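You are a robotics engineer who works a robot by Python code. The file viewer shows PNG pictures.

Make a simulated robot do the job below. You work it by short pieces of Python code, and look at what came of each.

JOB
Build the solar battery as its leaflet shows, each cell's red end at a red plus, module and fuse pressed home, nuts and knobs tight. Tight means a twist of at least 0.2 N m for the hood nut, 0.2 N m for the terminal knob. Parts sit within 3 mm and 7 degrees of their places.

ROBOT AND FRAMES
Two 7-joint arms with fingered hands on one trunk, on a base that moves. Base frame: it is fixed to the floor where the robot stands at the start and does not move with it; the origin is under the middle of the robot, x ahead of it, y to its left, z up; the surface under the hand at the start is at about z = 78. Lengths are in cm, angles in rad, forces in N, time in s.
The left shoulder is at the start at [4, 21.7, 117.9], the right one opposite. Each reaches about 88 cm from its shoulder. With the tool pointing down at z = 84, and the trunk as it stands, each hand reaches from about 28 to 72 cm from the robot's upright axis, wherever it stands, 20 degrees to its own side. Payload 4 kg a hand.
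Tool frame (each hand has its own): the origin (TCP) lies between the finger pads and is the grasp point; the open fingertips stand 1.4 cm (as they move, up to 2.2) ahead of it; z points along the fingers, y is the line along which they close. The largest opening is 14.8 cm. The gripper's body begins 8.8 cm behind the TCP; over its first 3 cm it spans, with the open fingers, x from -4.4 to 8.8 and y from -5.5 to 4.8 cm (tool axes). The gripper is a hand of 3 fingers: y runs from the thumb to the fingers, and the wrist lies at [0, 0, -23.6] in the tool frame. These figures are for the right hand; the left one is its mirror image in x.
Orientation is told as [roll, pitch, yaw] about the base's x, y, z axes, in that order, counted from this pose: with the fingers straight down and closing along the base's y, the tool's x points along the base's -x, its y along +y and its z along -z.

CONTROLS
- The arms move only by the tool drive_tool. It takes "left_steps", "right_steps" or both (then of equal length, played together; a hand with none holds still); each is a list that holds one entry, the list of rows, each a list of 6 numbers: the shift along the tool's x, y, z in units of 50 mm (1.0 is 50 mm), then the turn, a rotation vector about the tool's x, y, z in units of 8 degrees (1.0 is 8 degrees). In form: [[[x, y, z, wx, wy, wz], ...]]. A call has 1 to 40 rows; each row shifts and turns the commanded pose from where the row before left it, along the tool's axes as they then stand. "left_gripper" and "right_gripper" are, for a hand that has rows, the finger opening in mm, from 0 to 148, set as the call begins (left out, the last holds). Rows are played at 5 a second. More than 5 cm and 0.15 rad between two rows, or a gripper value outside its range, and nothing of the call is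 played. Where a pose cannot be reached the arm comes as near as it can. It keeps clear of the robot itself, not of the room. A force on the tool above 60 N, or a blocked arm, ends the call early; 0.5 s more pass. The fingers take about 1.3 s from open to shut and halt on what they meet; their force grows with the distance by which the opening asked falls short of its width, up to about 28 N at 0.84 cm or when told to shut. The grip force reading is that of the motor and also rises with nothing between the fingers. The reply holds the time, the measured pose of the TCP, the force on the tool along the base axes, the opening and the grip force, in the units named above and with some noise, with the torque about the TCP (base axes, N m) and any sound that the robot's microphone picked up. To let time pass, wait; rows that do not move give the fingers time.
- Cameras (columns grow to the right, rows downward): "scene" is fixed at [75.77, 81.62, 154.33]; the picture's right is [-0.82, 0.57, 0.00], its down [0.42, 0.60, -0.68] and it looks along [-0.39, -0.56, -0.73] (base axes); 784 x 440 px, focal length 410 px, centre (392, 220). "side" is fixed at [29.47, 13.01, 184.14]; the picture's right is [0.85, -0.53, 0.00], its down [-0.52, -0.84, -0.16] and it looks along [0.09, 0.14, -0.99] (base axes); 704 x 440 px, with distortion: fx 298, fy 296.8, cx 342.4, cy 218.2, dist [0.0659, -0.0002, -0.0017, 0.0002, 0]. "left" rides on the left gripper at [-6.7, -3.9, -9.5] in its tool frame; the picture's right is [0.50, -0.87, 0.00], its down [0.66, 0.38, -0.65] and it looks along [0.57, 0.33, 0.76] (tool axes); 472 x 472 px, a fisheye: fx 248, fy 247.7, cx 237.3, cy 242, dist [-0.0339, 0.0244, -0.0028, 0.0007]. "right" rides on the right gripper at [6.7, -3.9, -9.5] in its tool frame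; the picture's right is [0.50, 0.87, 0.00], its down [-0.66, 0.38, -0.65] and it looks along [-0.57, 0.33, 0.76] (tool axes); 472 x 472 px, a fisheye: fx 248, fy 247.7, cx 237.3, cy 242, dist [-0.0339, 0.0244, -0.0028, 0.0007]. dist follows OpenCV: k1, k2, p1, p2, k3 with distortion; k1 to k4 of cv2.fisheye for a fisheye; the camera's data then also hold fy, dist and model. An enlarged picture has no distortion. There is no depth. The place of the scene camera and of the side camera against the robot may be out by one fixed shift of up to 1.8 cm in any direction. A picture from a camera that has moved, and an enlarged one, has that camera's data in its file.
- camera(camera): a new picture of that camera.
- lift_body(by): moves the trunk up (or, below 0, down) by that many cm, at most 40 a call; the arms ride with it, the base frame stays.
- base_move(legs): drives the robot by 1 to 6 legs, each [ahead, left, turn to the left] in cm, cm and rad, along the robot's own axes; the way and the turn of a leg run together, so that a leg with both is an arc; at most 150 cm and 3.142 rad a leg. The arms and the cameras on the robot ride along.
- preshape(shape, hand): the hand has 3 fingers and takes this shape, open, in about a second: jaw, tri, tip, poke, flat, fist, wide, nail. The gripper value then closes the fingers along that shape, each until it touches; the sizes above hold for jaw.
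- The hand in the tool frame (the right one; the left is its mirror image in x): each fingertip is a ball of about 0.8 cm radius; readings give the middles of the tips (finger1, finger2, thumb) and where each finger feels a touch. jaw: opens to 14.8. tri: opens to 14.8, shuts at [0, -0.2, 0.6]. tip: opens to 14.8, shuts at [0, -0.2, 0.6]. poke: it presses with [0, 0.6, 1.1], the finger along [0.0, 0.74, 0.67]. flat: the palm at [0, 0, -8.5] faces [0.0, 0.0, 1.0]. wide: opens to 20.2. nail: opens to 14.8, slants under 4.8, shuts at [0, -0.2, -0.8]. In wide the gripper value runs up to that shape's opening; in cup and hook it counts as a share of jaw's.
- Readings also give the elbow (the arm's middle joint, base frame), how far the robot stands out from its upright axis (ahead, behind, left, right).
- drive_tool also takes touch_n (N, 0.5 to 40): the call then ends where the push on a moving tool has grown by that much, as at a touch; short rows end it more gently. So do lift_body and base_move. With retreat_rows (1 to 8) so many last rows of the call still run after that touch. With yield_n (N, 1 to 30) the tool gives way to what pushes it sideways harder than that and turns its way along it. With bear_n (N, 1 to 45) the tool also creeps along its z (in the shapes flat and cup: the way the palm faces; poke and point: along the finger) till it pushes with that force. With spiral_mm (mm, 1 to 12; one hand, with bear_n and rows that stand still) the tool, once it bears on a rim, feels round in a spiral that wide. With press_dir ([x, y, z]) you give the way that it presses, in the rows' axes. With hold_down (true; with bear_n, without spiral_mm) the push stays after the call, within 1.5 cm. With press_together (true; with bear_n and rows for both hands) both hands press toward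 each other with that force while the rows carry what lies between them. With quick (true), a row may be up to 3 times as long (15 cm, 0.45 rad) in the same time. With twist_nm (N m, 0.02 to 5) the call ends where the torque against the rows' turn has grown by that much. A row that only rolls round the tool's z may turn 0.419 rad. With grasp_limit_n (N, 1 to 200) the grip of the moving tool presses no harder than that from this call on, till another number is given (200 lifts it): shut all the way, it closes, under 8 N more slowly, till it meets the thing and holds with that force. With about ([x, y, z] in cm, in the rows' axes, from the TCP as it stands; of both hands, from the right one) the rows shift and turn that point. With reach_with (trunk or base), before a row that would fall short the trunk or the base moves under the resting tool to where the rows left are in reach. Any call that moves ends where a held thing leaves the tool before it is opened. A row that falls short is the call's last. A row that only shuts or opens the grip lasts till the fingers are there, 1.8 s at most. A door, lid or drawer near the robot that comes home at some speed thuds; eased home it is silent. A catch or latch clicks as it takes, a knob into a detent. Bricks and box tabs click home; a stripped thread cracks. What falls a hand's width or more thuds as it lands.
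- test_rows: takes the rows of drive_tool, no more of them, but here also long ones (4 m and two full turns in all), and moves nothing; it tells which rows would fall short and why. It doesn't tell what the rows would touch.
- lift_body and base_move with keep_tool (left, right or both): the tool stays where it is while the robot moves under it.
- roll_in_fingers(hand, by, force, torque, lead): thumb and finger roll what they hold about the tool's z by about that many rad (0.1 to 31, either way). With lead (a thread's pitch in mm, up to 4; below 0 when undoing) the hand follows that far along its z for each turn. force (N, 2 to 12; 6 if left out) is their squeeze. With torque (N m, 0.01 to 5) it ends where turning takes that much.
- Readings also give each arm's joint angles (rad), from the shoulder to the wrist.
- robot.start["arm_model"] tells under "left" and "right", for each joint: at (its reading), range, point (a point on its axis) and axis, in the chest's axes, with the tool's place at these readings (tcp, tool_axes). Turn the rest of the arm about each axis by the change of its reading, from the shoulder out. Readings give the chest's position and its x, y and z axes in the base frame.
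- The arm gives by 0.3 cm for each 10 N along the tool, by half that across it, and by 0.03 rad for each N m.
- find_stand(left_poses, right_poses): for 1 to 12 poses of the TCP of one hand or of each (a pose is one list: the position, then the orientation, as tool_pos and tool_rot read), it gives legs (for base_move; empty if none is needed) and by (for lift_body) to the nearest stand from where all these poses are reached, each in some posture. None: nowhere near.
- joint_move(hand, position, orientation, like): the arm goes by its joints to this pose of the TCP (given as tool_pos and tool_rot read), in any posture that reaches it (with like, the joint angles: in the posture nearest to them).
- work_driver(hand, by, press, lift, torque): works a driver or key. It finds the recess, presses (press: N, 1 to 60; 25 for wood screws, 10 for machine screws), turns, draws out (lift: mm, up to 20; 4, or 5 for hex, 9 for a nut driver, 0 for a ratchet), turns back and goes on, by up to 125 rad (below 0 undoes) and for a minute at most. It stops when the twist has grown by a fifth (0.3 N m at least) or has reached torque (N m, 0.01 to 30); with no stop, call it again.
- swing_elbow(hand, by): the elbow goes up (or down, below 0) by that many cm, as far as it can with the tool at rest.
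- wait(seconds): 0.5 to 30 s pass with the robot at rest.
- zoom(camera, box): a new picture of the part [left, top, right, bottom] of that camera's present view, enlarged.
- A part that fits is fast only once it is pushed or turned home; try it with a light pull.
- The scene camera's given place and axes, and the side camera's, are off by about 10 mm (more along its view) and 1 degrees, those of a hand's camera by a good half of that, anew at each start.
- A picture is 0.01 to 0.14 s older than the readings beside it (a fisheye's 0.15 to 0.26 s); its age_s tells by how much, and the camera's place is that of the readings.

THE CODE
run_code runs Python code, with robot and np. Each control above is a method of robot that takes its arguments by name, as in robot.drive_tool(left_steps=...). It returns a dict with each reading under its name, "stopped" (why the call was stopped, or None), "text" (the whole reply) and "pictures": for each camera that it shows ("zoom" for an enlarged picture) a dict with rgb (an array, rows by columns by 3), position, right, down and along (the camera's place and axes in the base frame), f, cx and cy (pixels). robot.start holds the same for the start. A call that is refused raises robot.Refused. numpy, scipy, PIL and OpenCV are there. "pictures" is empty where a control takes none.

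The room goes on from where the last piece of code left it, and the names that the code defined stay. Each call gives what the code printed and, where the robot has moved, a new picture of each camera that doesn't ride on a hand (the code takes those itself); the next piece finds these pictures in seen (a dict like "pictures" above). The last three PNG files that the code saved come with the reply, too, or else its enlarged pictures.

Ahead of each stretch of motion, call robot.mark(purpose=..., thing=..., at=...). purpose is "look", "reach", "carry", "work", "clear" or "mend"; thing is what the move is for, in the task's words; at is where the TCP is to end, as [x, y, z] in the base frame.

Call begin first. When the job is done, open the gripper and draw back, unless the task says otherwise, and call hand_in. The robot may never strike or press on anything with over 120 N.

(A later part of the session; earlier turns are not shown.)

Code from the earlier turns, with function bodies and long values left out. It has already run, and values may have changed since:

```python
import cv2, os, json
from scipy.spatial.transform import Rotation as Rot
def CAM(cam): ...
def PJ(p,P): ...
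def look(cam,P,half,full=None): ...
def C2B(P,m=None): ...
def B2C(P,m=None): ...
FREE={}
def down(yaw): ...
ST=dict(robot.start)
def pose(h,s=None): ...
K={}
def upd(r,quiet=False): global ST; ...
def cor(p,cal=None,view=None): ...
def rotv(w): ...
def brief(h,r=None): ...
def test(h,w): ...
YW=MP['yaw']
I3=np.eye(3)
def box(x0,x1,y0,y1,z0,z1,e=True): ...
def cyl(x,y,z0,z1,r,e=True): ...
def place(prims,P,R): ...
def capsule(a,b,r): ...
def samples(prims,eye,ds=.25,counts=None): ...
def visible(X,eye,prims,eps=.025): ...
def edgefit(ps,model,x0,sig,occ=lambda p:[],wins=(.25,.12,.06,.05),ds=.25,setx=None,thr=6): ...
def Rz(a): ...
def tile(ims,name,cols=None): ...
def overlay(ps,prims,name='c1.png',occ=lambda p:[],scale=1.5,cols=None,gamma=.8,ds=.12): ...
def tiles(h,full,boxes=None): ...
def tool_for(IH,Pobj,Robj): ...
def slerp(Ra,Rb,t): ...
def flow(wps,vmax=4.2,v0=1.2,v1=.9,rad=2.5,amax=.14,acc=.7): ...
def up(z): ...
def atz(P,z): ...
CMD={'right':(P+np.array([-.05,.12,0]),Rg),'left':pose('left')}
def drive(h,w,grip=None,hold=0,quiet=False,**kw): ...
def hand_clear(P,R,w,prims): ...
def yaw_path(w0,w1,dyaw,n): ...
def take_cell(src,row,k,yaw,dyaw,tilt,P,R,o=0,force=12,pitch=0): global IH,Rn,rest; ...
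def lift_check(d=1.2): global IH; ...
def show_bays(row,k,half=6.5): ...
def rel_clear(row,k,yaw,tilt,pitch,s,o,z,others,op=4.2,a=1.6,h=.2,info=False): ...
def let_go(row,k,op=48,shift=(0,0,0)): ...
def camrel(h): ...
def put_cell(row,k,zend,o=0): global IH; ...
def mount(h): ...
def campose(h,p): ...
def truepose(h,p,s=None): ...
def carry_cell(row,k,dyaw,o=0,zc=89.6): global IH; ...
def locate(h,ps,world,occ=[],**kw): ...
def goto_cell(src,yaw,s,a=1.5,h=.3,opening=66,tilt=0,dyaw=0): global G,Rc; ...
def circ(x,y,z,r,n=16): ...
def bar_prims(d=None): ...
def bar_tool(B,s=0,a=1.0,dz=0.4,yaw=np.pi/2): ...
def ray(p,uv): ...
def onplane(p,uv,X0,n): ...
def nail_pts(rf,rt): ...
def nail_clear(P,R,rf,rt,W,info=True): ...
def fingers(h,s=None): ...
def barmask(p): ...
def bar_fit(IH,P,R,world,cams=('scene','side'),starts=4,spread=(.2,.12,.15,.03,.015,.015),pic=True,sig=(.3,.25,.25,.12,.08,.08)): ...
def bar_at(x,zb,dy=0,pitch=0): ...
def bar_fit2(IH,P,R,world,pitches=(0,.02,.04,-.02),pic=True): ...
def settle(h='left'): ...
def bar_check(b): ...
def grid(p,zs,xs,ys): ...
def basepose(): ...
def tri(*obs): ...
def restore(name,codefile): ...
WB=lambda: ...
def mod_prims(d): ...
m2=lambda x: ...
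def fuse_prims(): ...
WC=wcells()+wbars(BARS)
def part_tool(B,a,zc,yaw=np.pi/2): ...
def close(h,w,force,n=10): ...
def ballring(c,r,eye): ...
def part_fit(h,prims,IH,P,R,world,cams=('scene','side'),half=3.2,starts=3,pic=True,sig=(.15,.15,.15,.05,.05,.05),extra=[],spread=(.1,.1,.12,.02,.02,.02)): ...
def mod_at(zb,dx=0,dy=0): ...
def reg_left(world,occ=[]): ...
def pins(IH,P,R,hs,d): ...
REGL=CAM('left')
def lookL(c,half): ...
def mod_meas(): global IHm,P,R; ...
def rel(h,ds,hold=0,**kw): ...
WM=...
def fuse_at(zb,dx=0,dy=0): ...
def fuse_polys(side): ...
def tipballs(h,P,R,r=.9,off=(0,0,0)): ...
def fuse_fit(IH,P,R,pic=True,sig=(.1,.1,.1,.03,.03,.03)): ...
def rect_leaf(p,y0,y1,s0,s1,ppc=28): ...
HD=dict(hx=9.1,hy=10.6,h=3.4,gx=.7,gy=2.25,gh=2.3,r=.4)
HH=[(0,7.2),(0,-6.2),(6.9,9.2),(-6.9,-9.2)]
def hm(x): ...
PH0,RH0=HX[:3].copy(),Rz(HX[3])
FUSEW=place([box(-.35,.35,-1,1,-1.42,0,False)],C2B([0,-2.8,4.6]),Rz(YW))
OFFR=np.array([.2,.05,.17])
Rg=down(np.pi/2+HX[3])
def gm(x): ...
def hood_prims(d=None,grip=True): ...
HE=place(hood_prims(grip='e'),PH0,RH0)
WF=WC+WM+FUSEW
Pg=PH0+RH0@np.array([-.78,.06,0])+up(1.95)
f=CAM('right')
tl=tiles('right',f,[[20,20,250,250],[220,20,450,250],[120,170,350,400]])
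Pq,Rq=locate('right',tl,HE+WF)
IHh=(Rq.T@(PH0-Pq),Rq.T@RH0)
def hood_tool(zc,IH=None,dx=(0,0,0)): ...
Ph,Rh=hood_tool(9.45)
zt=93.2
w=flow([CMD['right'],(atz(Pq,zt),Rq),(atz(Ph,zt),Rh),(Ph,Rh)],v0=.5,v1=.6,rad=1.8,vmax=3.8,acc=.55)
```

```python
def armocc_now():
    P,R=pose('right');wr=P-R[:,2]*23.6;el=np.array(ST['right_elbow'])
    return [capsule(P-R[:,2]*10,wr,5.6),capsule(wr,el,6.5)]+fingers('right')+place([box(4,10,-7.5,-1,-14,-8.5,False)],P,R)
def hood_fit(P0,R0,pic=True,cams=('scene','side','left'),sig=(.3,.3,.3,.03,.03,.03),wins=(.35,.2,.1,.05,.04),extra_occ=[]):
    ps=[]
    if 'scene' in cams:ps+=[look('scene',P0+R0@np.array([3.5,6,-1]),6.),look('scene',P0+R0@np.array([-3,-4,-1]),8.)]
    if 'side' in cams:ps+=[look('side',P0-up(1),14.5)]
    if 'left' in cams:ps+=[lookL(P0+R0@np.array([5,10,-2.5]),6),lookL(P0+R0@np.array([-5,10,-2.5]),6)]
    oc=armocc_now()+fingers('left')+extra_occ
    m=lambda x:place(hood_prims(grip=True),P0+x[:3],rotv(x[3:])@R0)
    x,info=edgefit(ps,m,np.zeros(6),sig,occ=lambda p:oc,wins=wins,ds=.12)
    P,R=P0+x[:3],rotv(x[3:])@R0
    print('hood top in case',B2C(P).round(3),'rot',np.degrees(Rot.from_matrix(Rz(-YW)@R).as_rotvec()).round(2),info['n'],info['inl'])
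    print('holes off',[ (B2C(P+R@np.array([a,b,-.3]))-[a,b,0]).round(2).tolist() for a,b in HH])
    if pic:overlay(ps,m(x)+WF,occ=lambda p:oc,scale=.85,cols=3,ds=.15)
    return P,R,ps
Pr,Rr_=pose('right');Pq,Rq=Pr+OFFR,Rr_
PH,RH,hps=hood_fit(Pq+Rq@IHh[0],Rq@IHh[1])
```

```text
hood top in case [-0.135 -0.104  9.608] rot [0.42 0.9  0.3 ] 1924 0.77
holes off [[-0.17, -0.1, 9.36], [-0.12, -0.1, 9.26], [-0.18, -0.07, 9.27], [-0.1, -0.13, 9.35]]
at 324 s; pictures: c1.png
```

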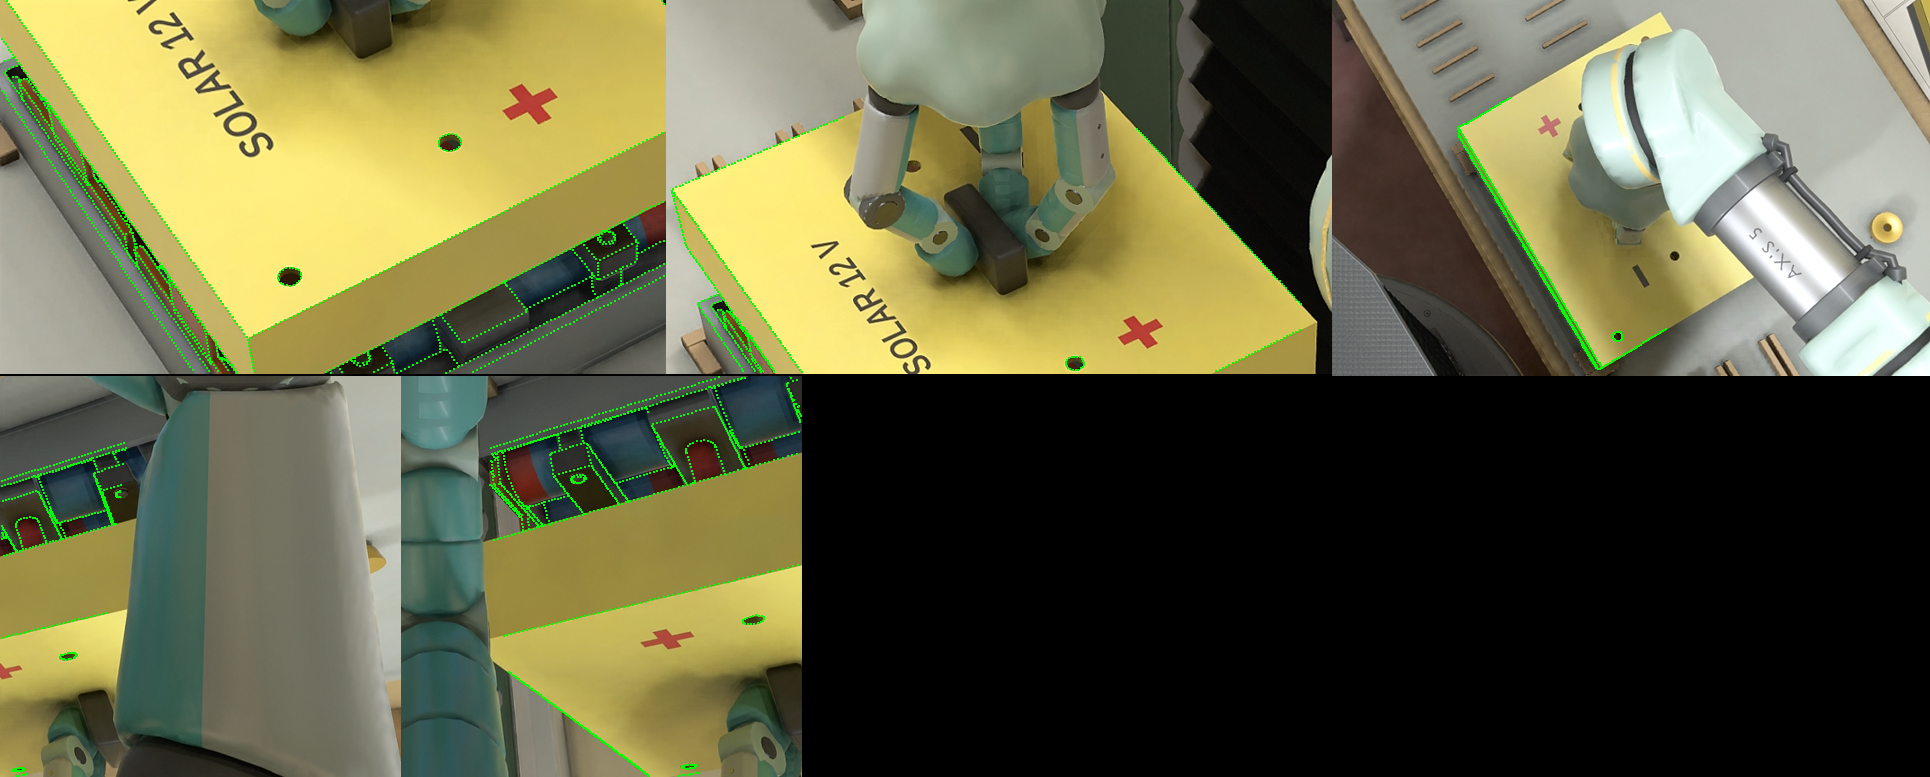

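```python
Pr,Rr_=pose('right');Pq,Rq=Pr+OFFR,Rr_
IHh=(Rq.T@(PH-Pq),Rq.T@RH);CMD['right']=(Pq,Rq);print(IHh[0])
w=[CMD['right'],hood_tool(9.2),hood_tool(8.6),hood_tool(8.05),hood_tool(7.68)]
robot.mark(purpose='carry',thing='hood',at=list(map(float,hood_tool(5.94)[0]-OFFR)))
drive('right',w,hold=4,touch_n=2.5)
Pq,Rq=CMD['right']
PH,RH,hps=hood_fit(Pq+Rq@IHh[0],Rq@IHh[1])
f=CAM('right');z1=look('right',PH+RH@np.array([0,-6.2,0]),1.2,f);z2=look('right',PH+RH@np.array([-6.9,-9.2,0]),1.2,f)
z3=look('scene',PH+RH@np.array([6.9,9.2,0]),1.5);z4=look('side',PH+RH@np.array([-6.9,-9.2,0]),2)
overlay([z1,z2,z3,z4],[],name='c2.png',scale=.8)
```

```text
[ 0.143 -0.593  1.841]
right t 325.3 pos [45.36, 24.0, 88.8] rot [-0.009, 0.016, 1.539] F [0.1, 0.3, -2.5] T [0.01, 0.01, -0.02] open 1.74 grip 25.7 stopped None
    right_mean force: [0.24, -0.19, -1.97]
    right_fingertips: [[0.6, 0.42, 0.3], [-0.39, 0.42, 0.38], [0.04, -1.98, 0.44]]
    right_touch: [-, -, [0.02, -1.52, 0.5]]
    right_joint angles: [1.564, 0.068, -1.728, 1.784, -2.149, 1.721, 1.223]
    right joints allow a turn about the tool's z of: [2.269, -4.363]
    err [-0.35  0.02 -0.07] [-0.003  0.004  0.005] rows 8
hood top in case [-0.065  0.072  7.652] rot [-0.19  0.18  0.32] 1857 0.67
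holes off [[-0.1, 0.07, 7.33], [-0.04, 0.07, 7.37], [-0.11, 0.1, 7.3], [-0.03, 0.04, 7.4]]
at 325 s; pictures: scene, side, c1.png, c2.png
```

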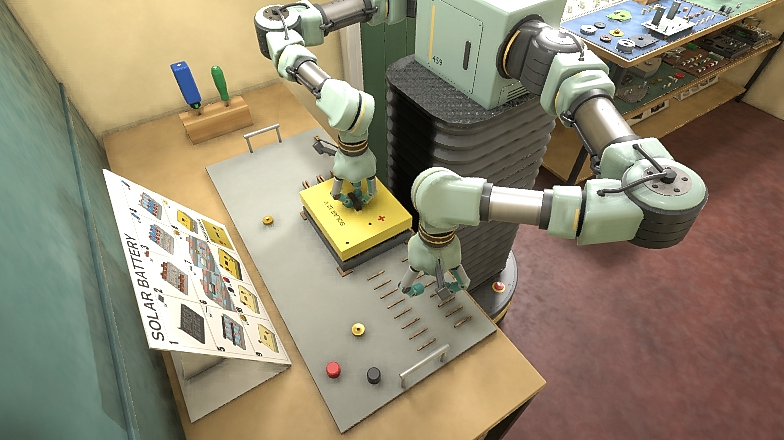

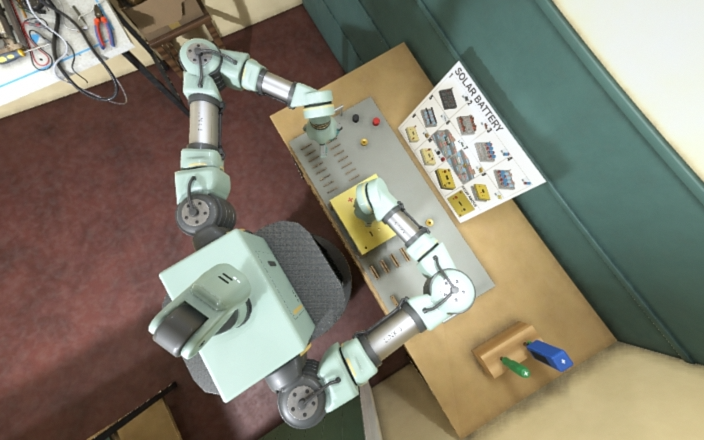

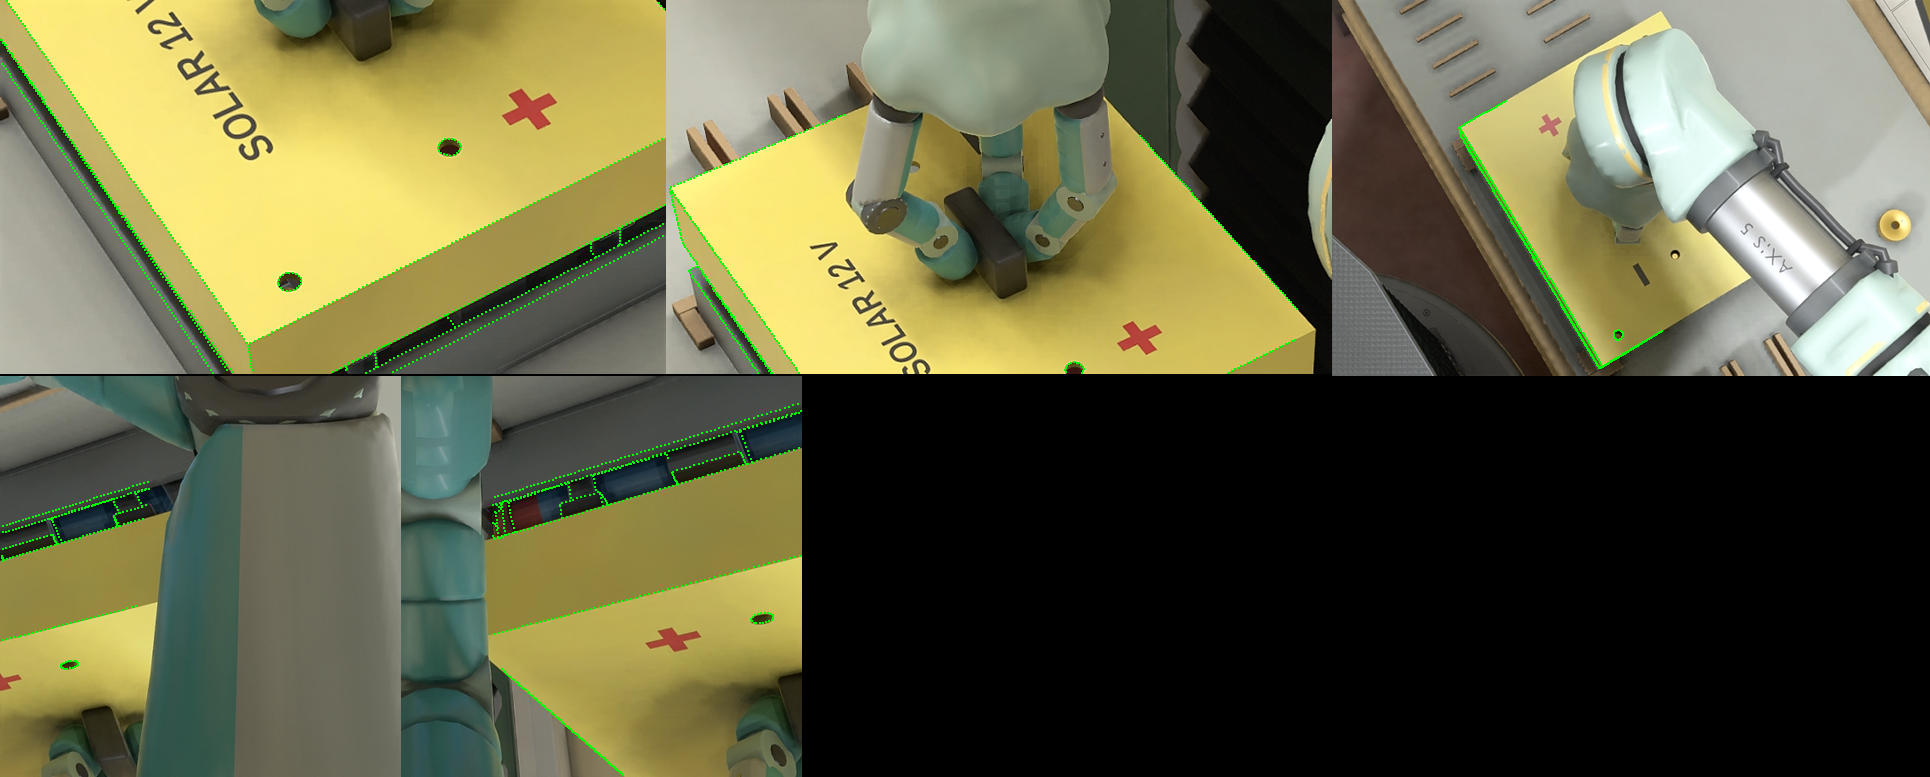

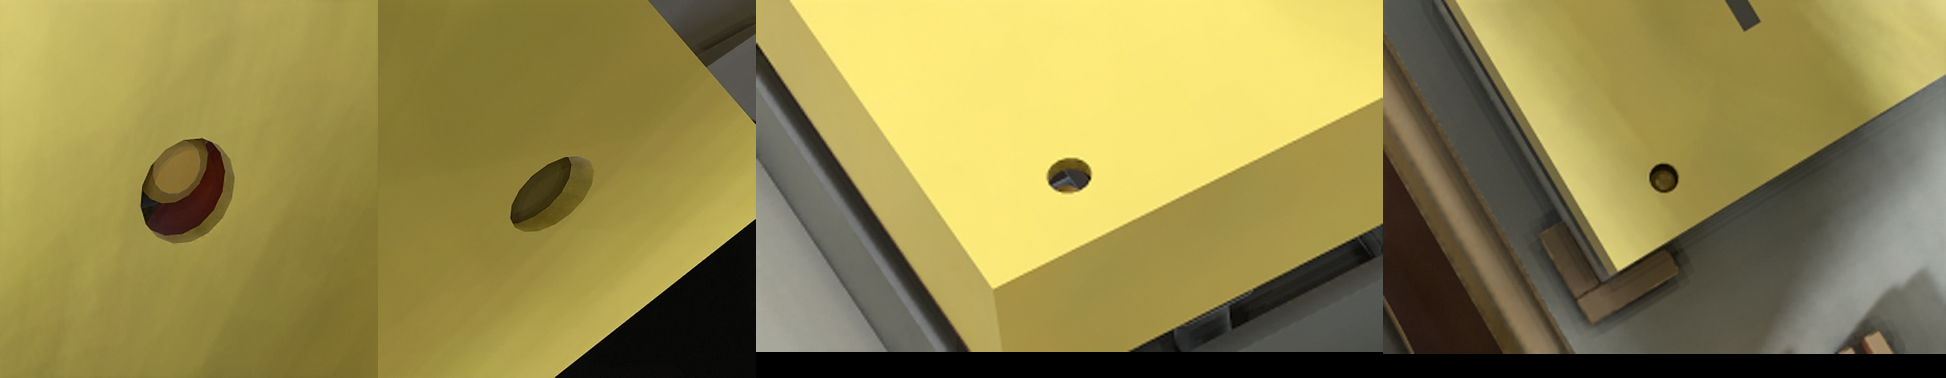

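```python
Pq,Rq=CMD['right']
IHh=(Rq.T@(PH-Pq),Rq.T@RH)
dx=(-.01,.02,.001)
w=[CMD['right']]+[hood_tool(z,dx=dx) for z in(7.55,7.35,7.15,6.9,6.6,6.3,6.05,5.85,5.7,5.6)]
drive('right',w,hold=2,touch_n=4)
Pq,Rq=CMD['right']
PH,RH,hps=hood_fit(Pq+Rq@IHh[0],Rq@IHh[1])
```

```text
right t 327.9 pos [45.47, 23.88, 86.98] rot [-0.018, 0.014, 1.53] F [-0.3, 0.0, -0.8] T [0.05, 0.06, 0.0] open 1.73 grip 26.0 stopped stopped in row 11 (right hand): the force on the tool changed by as much as was asked; the commanded pose now lies on the row's line, as far along as the tool got
    right_fingertips: [[0.6, 0.42, 0.3], [-0.39, 0.42, 0.38], [0.04, -1.98, 0.44]]
    right_touch: [-, -, [0.03, -1.49, 0.52]]
    right_joint angles: [1.534, 0.068, -1.751, 1.78, -2.182, 1.7, 1.246]
    right joints allow a turn about the tool's z of: [2.269, -4.363]
    stopped in row 11 (right hand): the force on the tool changed by as much as was asked; the commanded pose now lies on the row's line, as far along as the tool got
    err [-0.29 -0.04  0.  ] [-0.004 -0.002  0.001] rows 12
hood top in case [-0.003 -0.019  5.944] rot [-0.02  0.12 -0.12] 1844 0.79
holes off [[0.02, -0.02, 5.64], [-0.02, -0.02, 5.65], [0.03, -0.04, 5.63], [-0.03, 0.0, 5.66]]
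at 328 s; pictures: scene, side, c1.png
```

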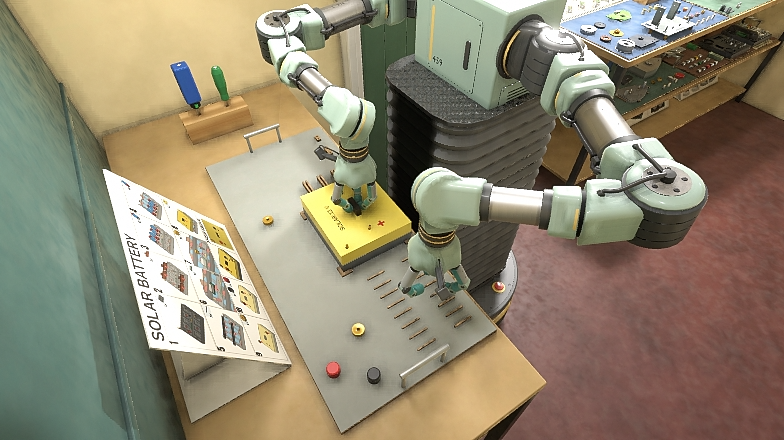

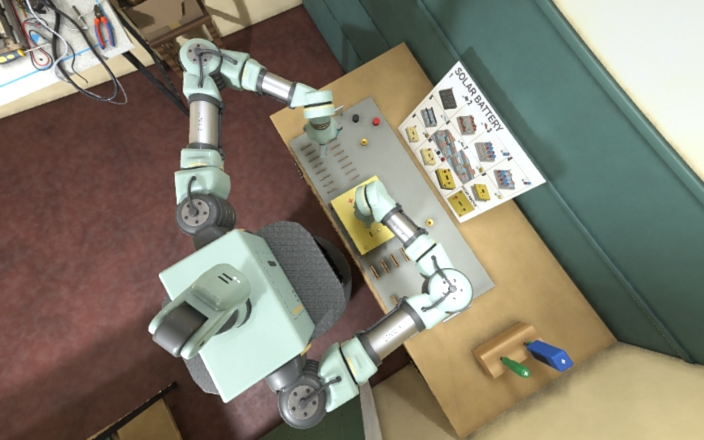

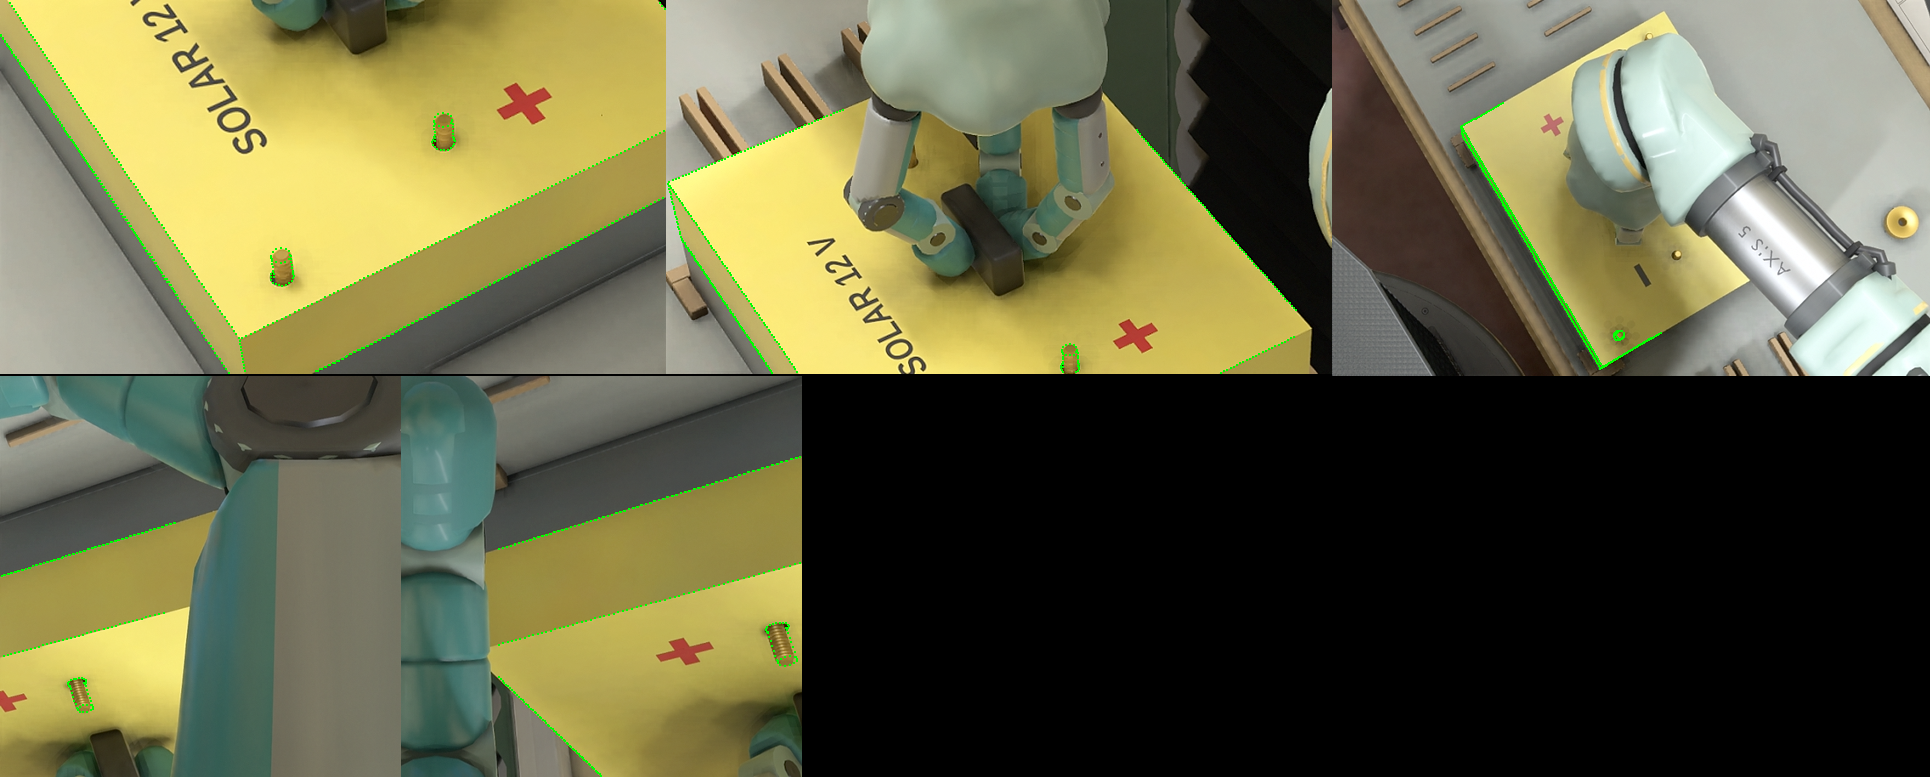

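```python
PHS,RHS=C2B([0,0,5.94]),Rz(YW)
HOODW=place(hood_prims(grip='e'),PHS,RHS)
nl=np.array(FREE['nutL']);nr=np.array(FREE['nutR']);print(FREE)
ps=[look('scene',nl-up(.6),2.),look('side',nl-up(.6),2.5),look('scene',nr-up(.6),2.),look('side',nr-up(.6),2.5),look('left',nl-up(.6),2.,REGL),K['nutL_top'],K['f1_nut'],K['f2_nut'],lookL(C2B([0,7.2,6.5]),.9)]
K['nL_sc'],K['nL_sd'],K['nR_sc'],K['nR_sd']=ps[:4]
overlay(ps,[],scale=.8,cols=4)
```

```text
{'s1ta': array([41.748,  7.239, 83.71 ]), 's2b': array([45.843,  1.553, 82.057]), 's0a': array([37.632, 10.243, 82.116]), 's2a': array([46.032, 10.033, 82.067]), 's1b': array([41.631,  1.668, 82.08 ]), 's0ta': array([37.557,  7.338, 83.702]), 's0tb': array([37.493,  4.681, 83.676]), 's3b': array([50.043,  1.427, 82.059]), 's1a': array([41.831, 10.131, 82.088]), 's2tb': array([45.925,  4.438, 83.622]), 's3tb': array([50.133,  4.333, 83.673]), 's2ta': array([45.946,  7.119, 83.68 ]), 's0b': array([37.413,  1.769, 82.057]), 's3ta': array([50.156,  7.015, 83.698]), 's1tb': array([41.71 ,  4.567, 83.646]), 's3a': array([50.241,  9.93 , 82.066]), 'b1R': array([68.542, 21.018, 79.909]), 'b0R': array([58.408, 26.143, 79.903]), 'b1L': array([67.95 , 39.623, 79.907]), 'cFR': array([ 69.249, -15.325,  82.231]), 'nutL': array([60.328, 48.232, 80.226]), 'hBlk': array([ 60.263, -10.669,  82.274]), 'cNL': array([51.645,  6.395, 82.298]), 'hFL': array([67.606,  4.564, 82.289]), 'hNR': array([ 53.27 , -13.528,  82.235]), 'cNR': array([ 51.024, -14.789,  82.309]), 'knB': array([62.717, 57.749, 81.001]), 'nutR': array([63.711, 10.418, 80.137]), 'b0L': array([60.216, 44.692, 79.936]), 'knR': array([68.434, 52.616, 81.074]), 'hRed': array([60.636,  2.749, 82.272]), 'plus': array([57.645,  2.812, 82.249]), 'cFL': array([69.846,  5.891, 82.277]), 'yel':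 array([45.503, 21.126, 82.521]), 'grn': array([45.631, 26.02 , 82.527])}
at 328 s; pictures: none, as the robot has not moved
```

```python
print([p['rgb'].shape for p in ps])
def crop(p):
    a=p['rgb'];H,W=a.shape[:2];s=min(H,W);return cv2.resize(a[(H-s)//2:(H+s)//2,(W-s)//2:(W+s)//2],(470,470),interpolation=cv2.INTER_CUBIC)
tile([crop(p) for p in ps],'c2.png',4)
```

```text
[(440, 784, 3), (442, 704, 3), (440, 784, 3), (442, 704, 3), (472, 472, 3), (472, 472, 3), (472, 472, 3), (472, 472, 3), (472, 472, 3)]
at 328 s; pictures: c2.png
```

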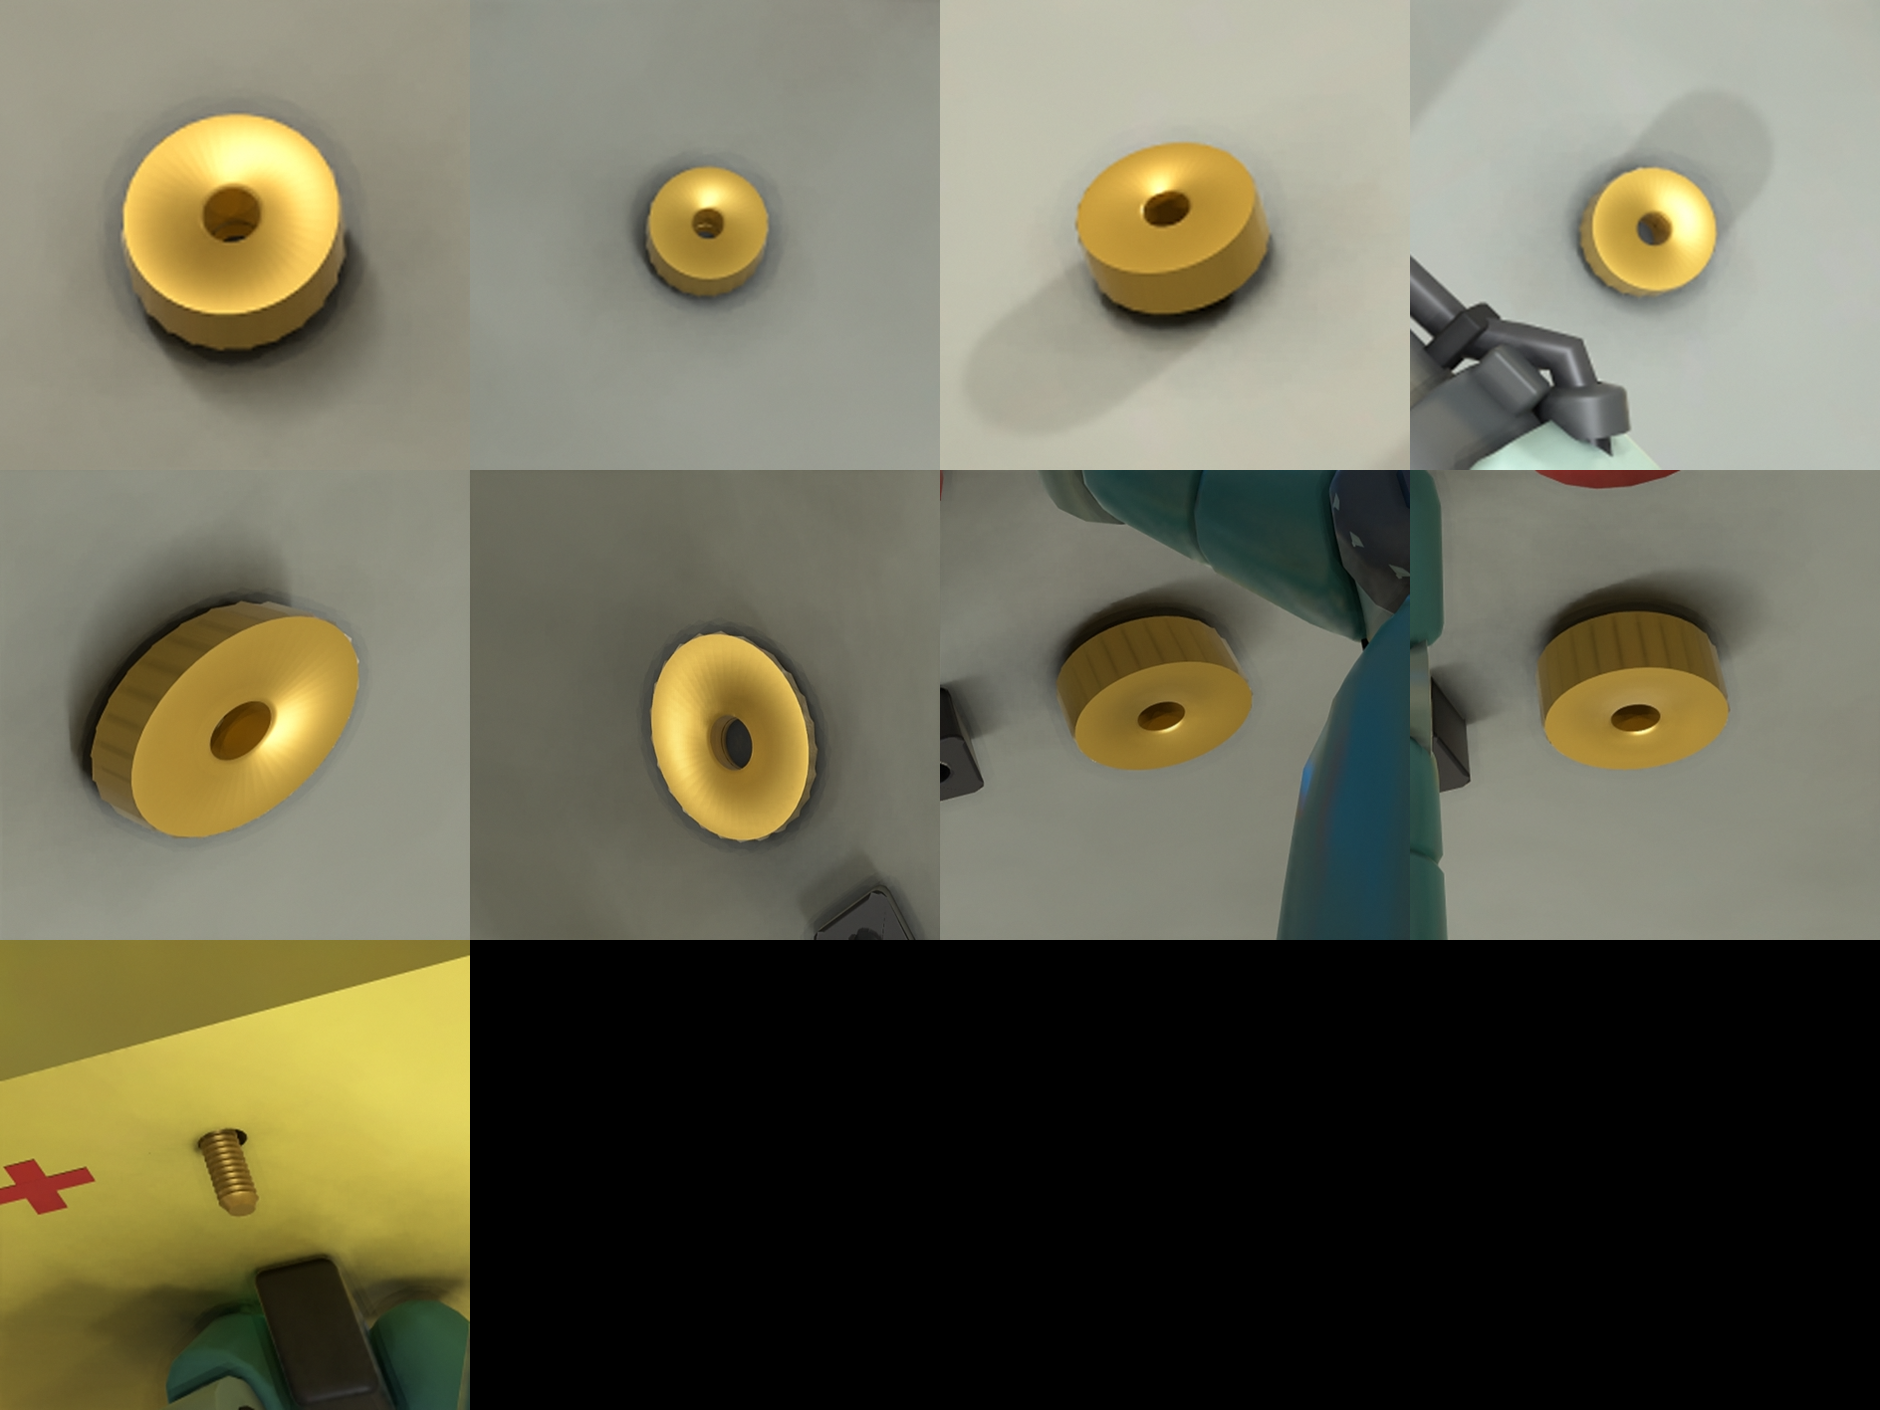

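```python
def nm(x):return [cyl(x[0],x[1],x[2]-x[4],x[2],x[3]),circ(x[0],x[1],x[2]+.003,x[5],18)]
nlL=look('left',nl-up(.6),2.,REGL)
for k in('position','right','down','along'):nlL[k]=REGL[k]
nlL.pop('R0',None);nlL['vk']=REGL['vk']
x,info=edgefit([K['nL_sc'],K['nL_sd'],nlL],nm,[60.33,48.23,80.2,1.22,.95,.33],[.2,.2,.2,.1,.2,.05],wins=(.2,.1,.05,.04),ds=.05);print(x.round(3),info);xl=x
x,info=edgefit([K['nR_sc'],K['nR_sd']],nm,[63.71,10.42,80.15,xl[3],xl[4],xl[5]],[.2,.2,.2,.1,.2,.05],wins=(.2,.1,.05,.04),ds=.05);print(x.round(3),info);xr=x
def ov(ps,prs,name='c1.png',cols=4,occ=[],ds=.08):
    ims=[]
    for p,pr in zip(ps,prs):
        q=dict(p);a=(255*(p['rgb']/255.)**.8).astype(np.uint8).copy();eye=cor(p)['position']
        if pr:
            X=samples(pr,eye,ds)[0];X=X[visible(X,eye,pr+occ)]
            for u,v in PJ(p,X):
                if abs(u)<3000 and abs(v)<3000:cv2.circle(a,(int(round(u)),int(round(v))),1,(0,0,255),-1)
        q['rgb']=a;ims.append(crop(q))
    tile(ims,name,cols)
ov([K['nL_sc'],K['nL_sd'],nlL,K['nR_sc'],K['nR_sd']],[nm(xl)]*3+[nm(xr)]*2,cols=3)
p=ps[-1];zs=np.arange(5.95,6.85,.005);eye=cor(p)['position'];c0=C2B([0,7.206,0]);d=eye-c0;d[2]=0;d/=np.linalg.norm(d)
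g=p['rgb'].astype(np.float32).sum(2);prof=0
for ang in(-.3,-.1,.1,.3):
    uv=PJ(p,np.array([c0+Rz(ang)@d*.28+up(z) for z in zs])).astype(np.float32);prof=prof+cv2.remap(g,uv[:,0][None],uv[:,1][None],cv2.INTER_CUBIC)[0]
prof-=np.polyval(np.polyfit(zs,prof,3),zs);pp=np.arange(.06,.2,.001);A=[abs((prof*np.exp(2j*np.pi*zs/q)).sum()) for q in pp];print('pitch',pp[np.argmax(A)])
```

```text
[60.349 48.227 80.177  1.265  0.896  0.343] {'n': 855, 'inl': 0.85, 'sd': array([0.003, 0.003, 0.006, 0.002, 0.012, 0.006])}
[63.719 10.441 80.157  1.263  0.899  0.345] {'n': 627, 'inl': 0.95, 'sd': array([0.003, 0.003, 0.006, 0.002, 0.011, 0.006])}
pitch 0.10100000000000003
at 328 s; pictures: c1.png
```

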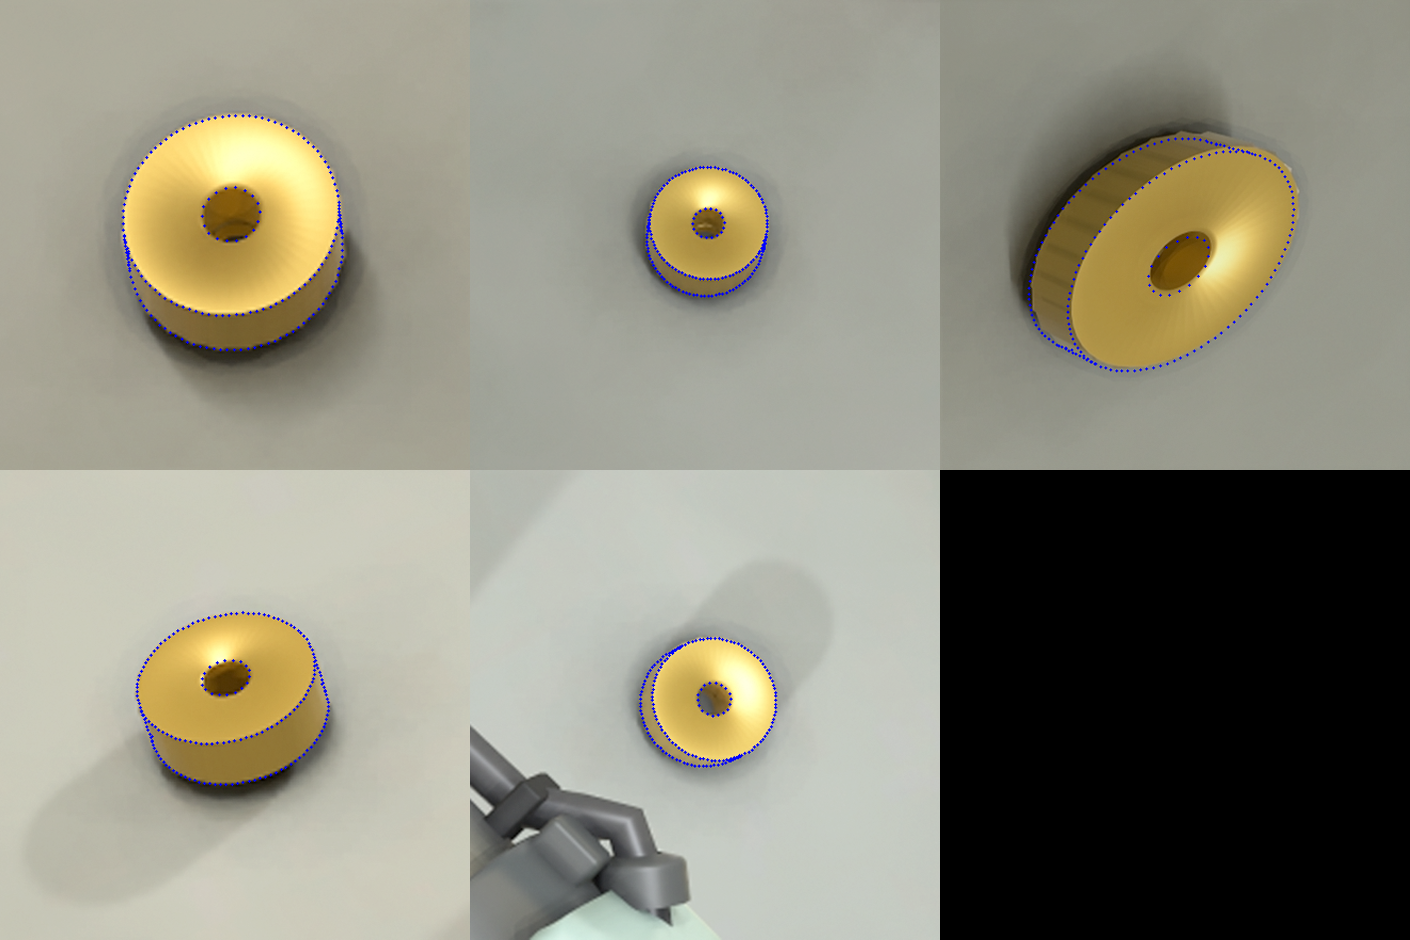

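```python
NL=np.array([60.349,48.227,80.167]);NR=np.array([63.719,10.441,80.16])
def nut_prims(e=True):return [cyl(0,0,-.9,0,1.263,e),circ(0,0,.003,.344,18),cyl(0,0,-1.3,-.9,.7,False)]
THR=[p for p in WC if p[0]=='cyl' and abs(p[2][0]-.29)<.01]
WH=HOODW+[p for p in WC if not p[4] and p[0]=='box'][:4]+place([cyl(a,b,0,1.0,.29) for a,b in HH],PHS,RHS)
CASEOUT=place([box(-9.09,9.09,-10.6,10.6,-.45,2.54)],C2B([0,0,0]),Rz(YW))
WH=HOODW+CASEOUT+place([cyl(a,b,0,1.0,.29) for a,b in HH],PHS,RHS)
Pq,Rq=CMD['right']
Rn=down(np.pi/2+.3)
hov=atz(NR,85.2)
w=[CMD['right']]*2+flow([CMD['right'],(Pq+up(3.3),Rq),(atz(Pq+(hov-Pq)*.62,90.2),slerp(Rq,Rn,.62)),(atz(hov,87.2),Rn),(hov,Rn)],v0=.6,v1=1.,rad=2)[1:]
print([hand_clear(P-up(.2),R,3.8,WH) for P,R in w]);test('right',w)
print('open',hand_clear(hov,Rn,14.8,WH))
robot.mark(purpose='clear',thing='hood',at=list(map(float,Pq+up(3.3)-OFFR)))
drive('right',w[:5],grip=38,quiet=True)
robot.mark(purpose='reach',thing='hood nut',at=list(map(float,atz(NR,78.9))))
drive('right',w[4:],quiet=True)
upd(robot.preshape(shape='nail',hand='right'),True);brief('right')
f=CAM('right');tl=tiles('right',f,[[20,20,250,250],[220,20,450,250],[120,170,350,400]])
NRW=place(nut_prims(),NR,I3);NLW=place(nut_prims(),NL,I3)
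Pq,Rq=locate('right',tl,WH+NRW)
overlay(tl,WH+NRW,occ=lambda p:fingers('right'),scale=1.3)
```

```text
[-0.13, -0.13, 0.42, 0.79, 1.02, 3.1, 3.13, 2.67, 4.04, 5.09, 4.52]
every row is in reach
open 1.42
right t 332.9 pos [63.44, 10.44, 85.19] rot [-0.001, 0.007, 1.873] F [0.9, -0.3, 0.0] T [0.04, 0.01, 0.0] open 14.05 grip 0.0 stopped None
    right_fingertips: [[6.9, 3.96, 0.55], [-7.0, 3.98, 0.63], [0.02, -8.15, 0.58]]
    right_joint angles: [1.553, 0.25, -1.84, 1.229, -1.958, 1.555, 0.211]
located [63.613 10.59  85.41 ] [-0.004  0.005  1.875] vs reading [0.17 0.15 0.22] n 1026 inl 0.69 [493, 492, 482, 478, 476, 470]
at 333 s; pictures: scene, side, c1.png
```

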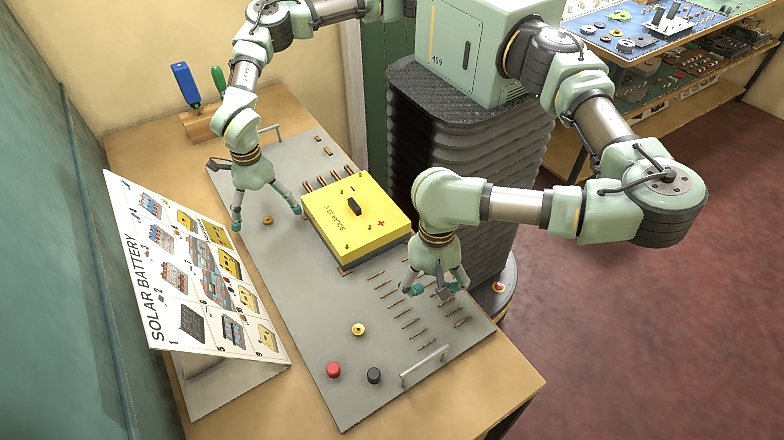

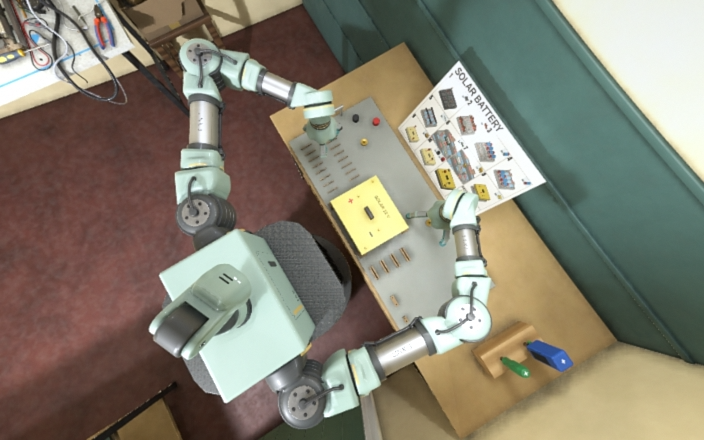

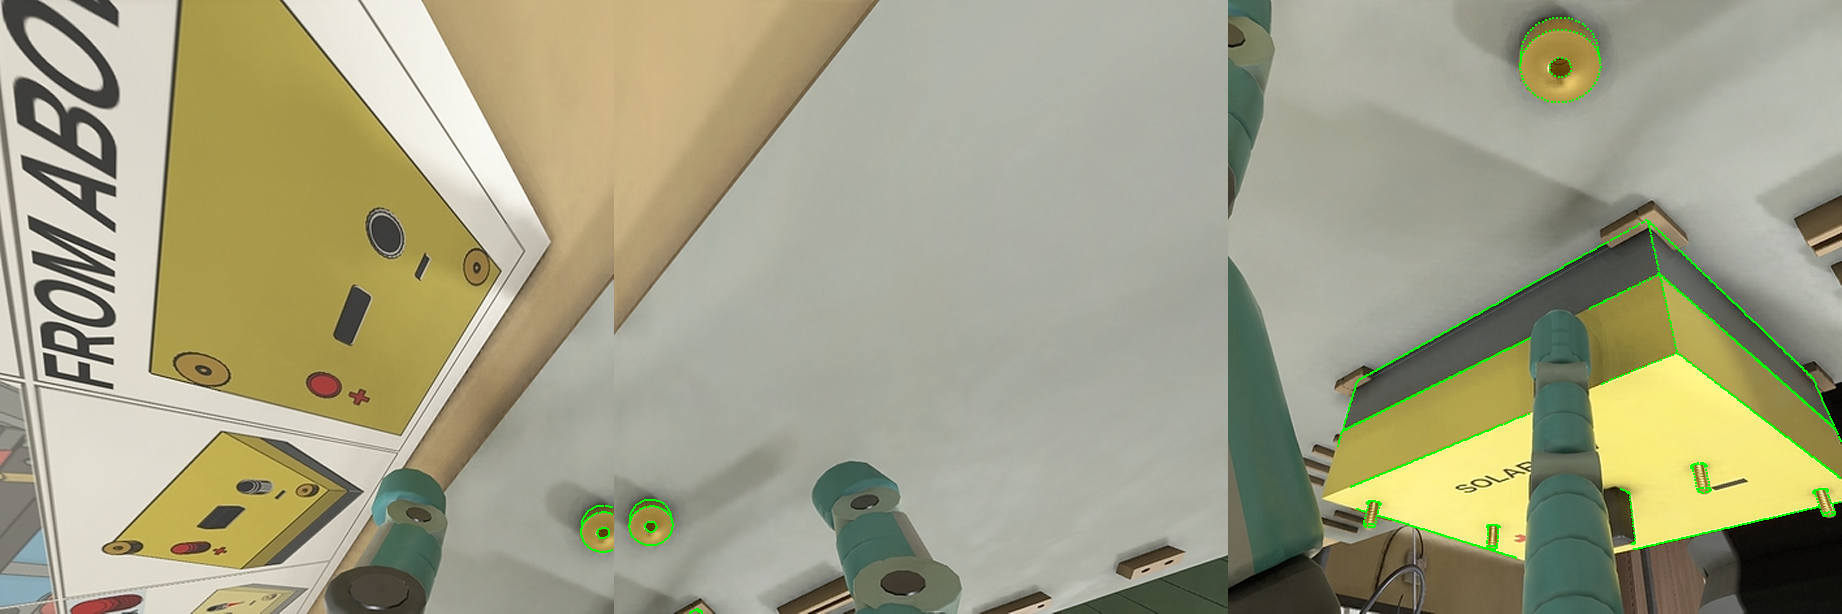

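```python
CMD['right']=(Pq,Rq)
tg=atz(NR,79.65)
w=flow([CMD['right'],(atz(tg,82),Rn),(tg,Rn)],v0=.6,v1=.6,vmax=1.3,rad=.5,acc=.4)
print(len(w))
drive('right',w,grip=37,hold=3)
f=CAM('right');tl=tiles('right',f,[[120,120,350,350],[170,250,370,450]])
Pq,Rq=locate('right',tl,WH+NRW)
print('nut in tool',Rq.T@(NR-Pq))
overlay(tl,WH+NRW,occ=lambda p:fingers('right'),scale=1.6)
```

```text
7
right t 335.5 pos [63.52, 10.27, 79.45] rot [-0.001, -0.001, 1.865] F [-0.5, -0.5, -0.1] T [-0.01, -0.01, 0.03] open 3.16 grip 0.9 stopped None
    right_mean force: [1.62, 0.57, 4.4]
    right_fingertips: [[1.6, 0.89, -1.18], [-1.56, 0.96, -1.14], [0.04, -2.65, -0.76]]
    right_joint angles: [1.445, 0.225, -1.848, 1.141, -1.983, 1.466, 0.211]
    right joints allow a turn about the tool's z of: [3.142, -3.142]
    err [-0.2  -0.17 -0.2 ] [ 0.001 -0.001 -0.006] rows 9
located [63.75  10.389 79.574] [-0.004 -0.002  1.866] vs reading [0.23 0.12 0.12] n 590 inl 0.84 [293, 292, 285, 284, 283, 282]
nut in tool [-0.06   0.012 -0.586]
at 335 s; pictures: scene, side, c1.png
```

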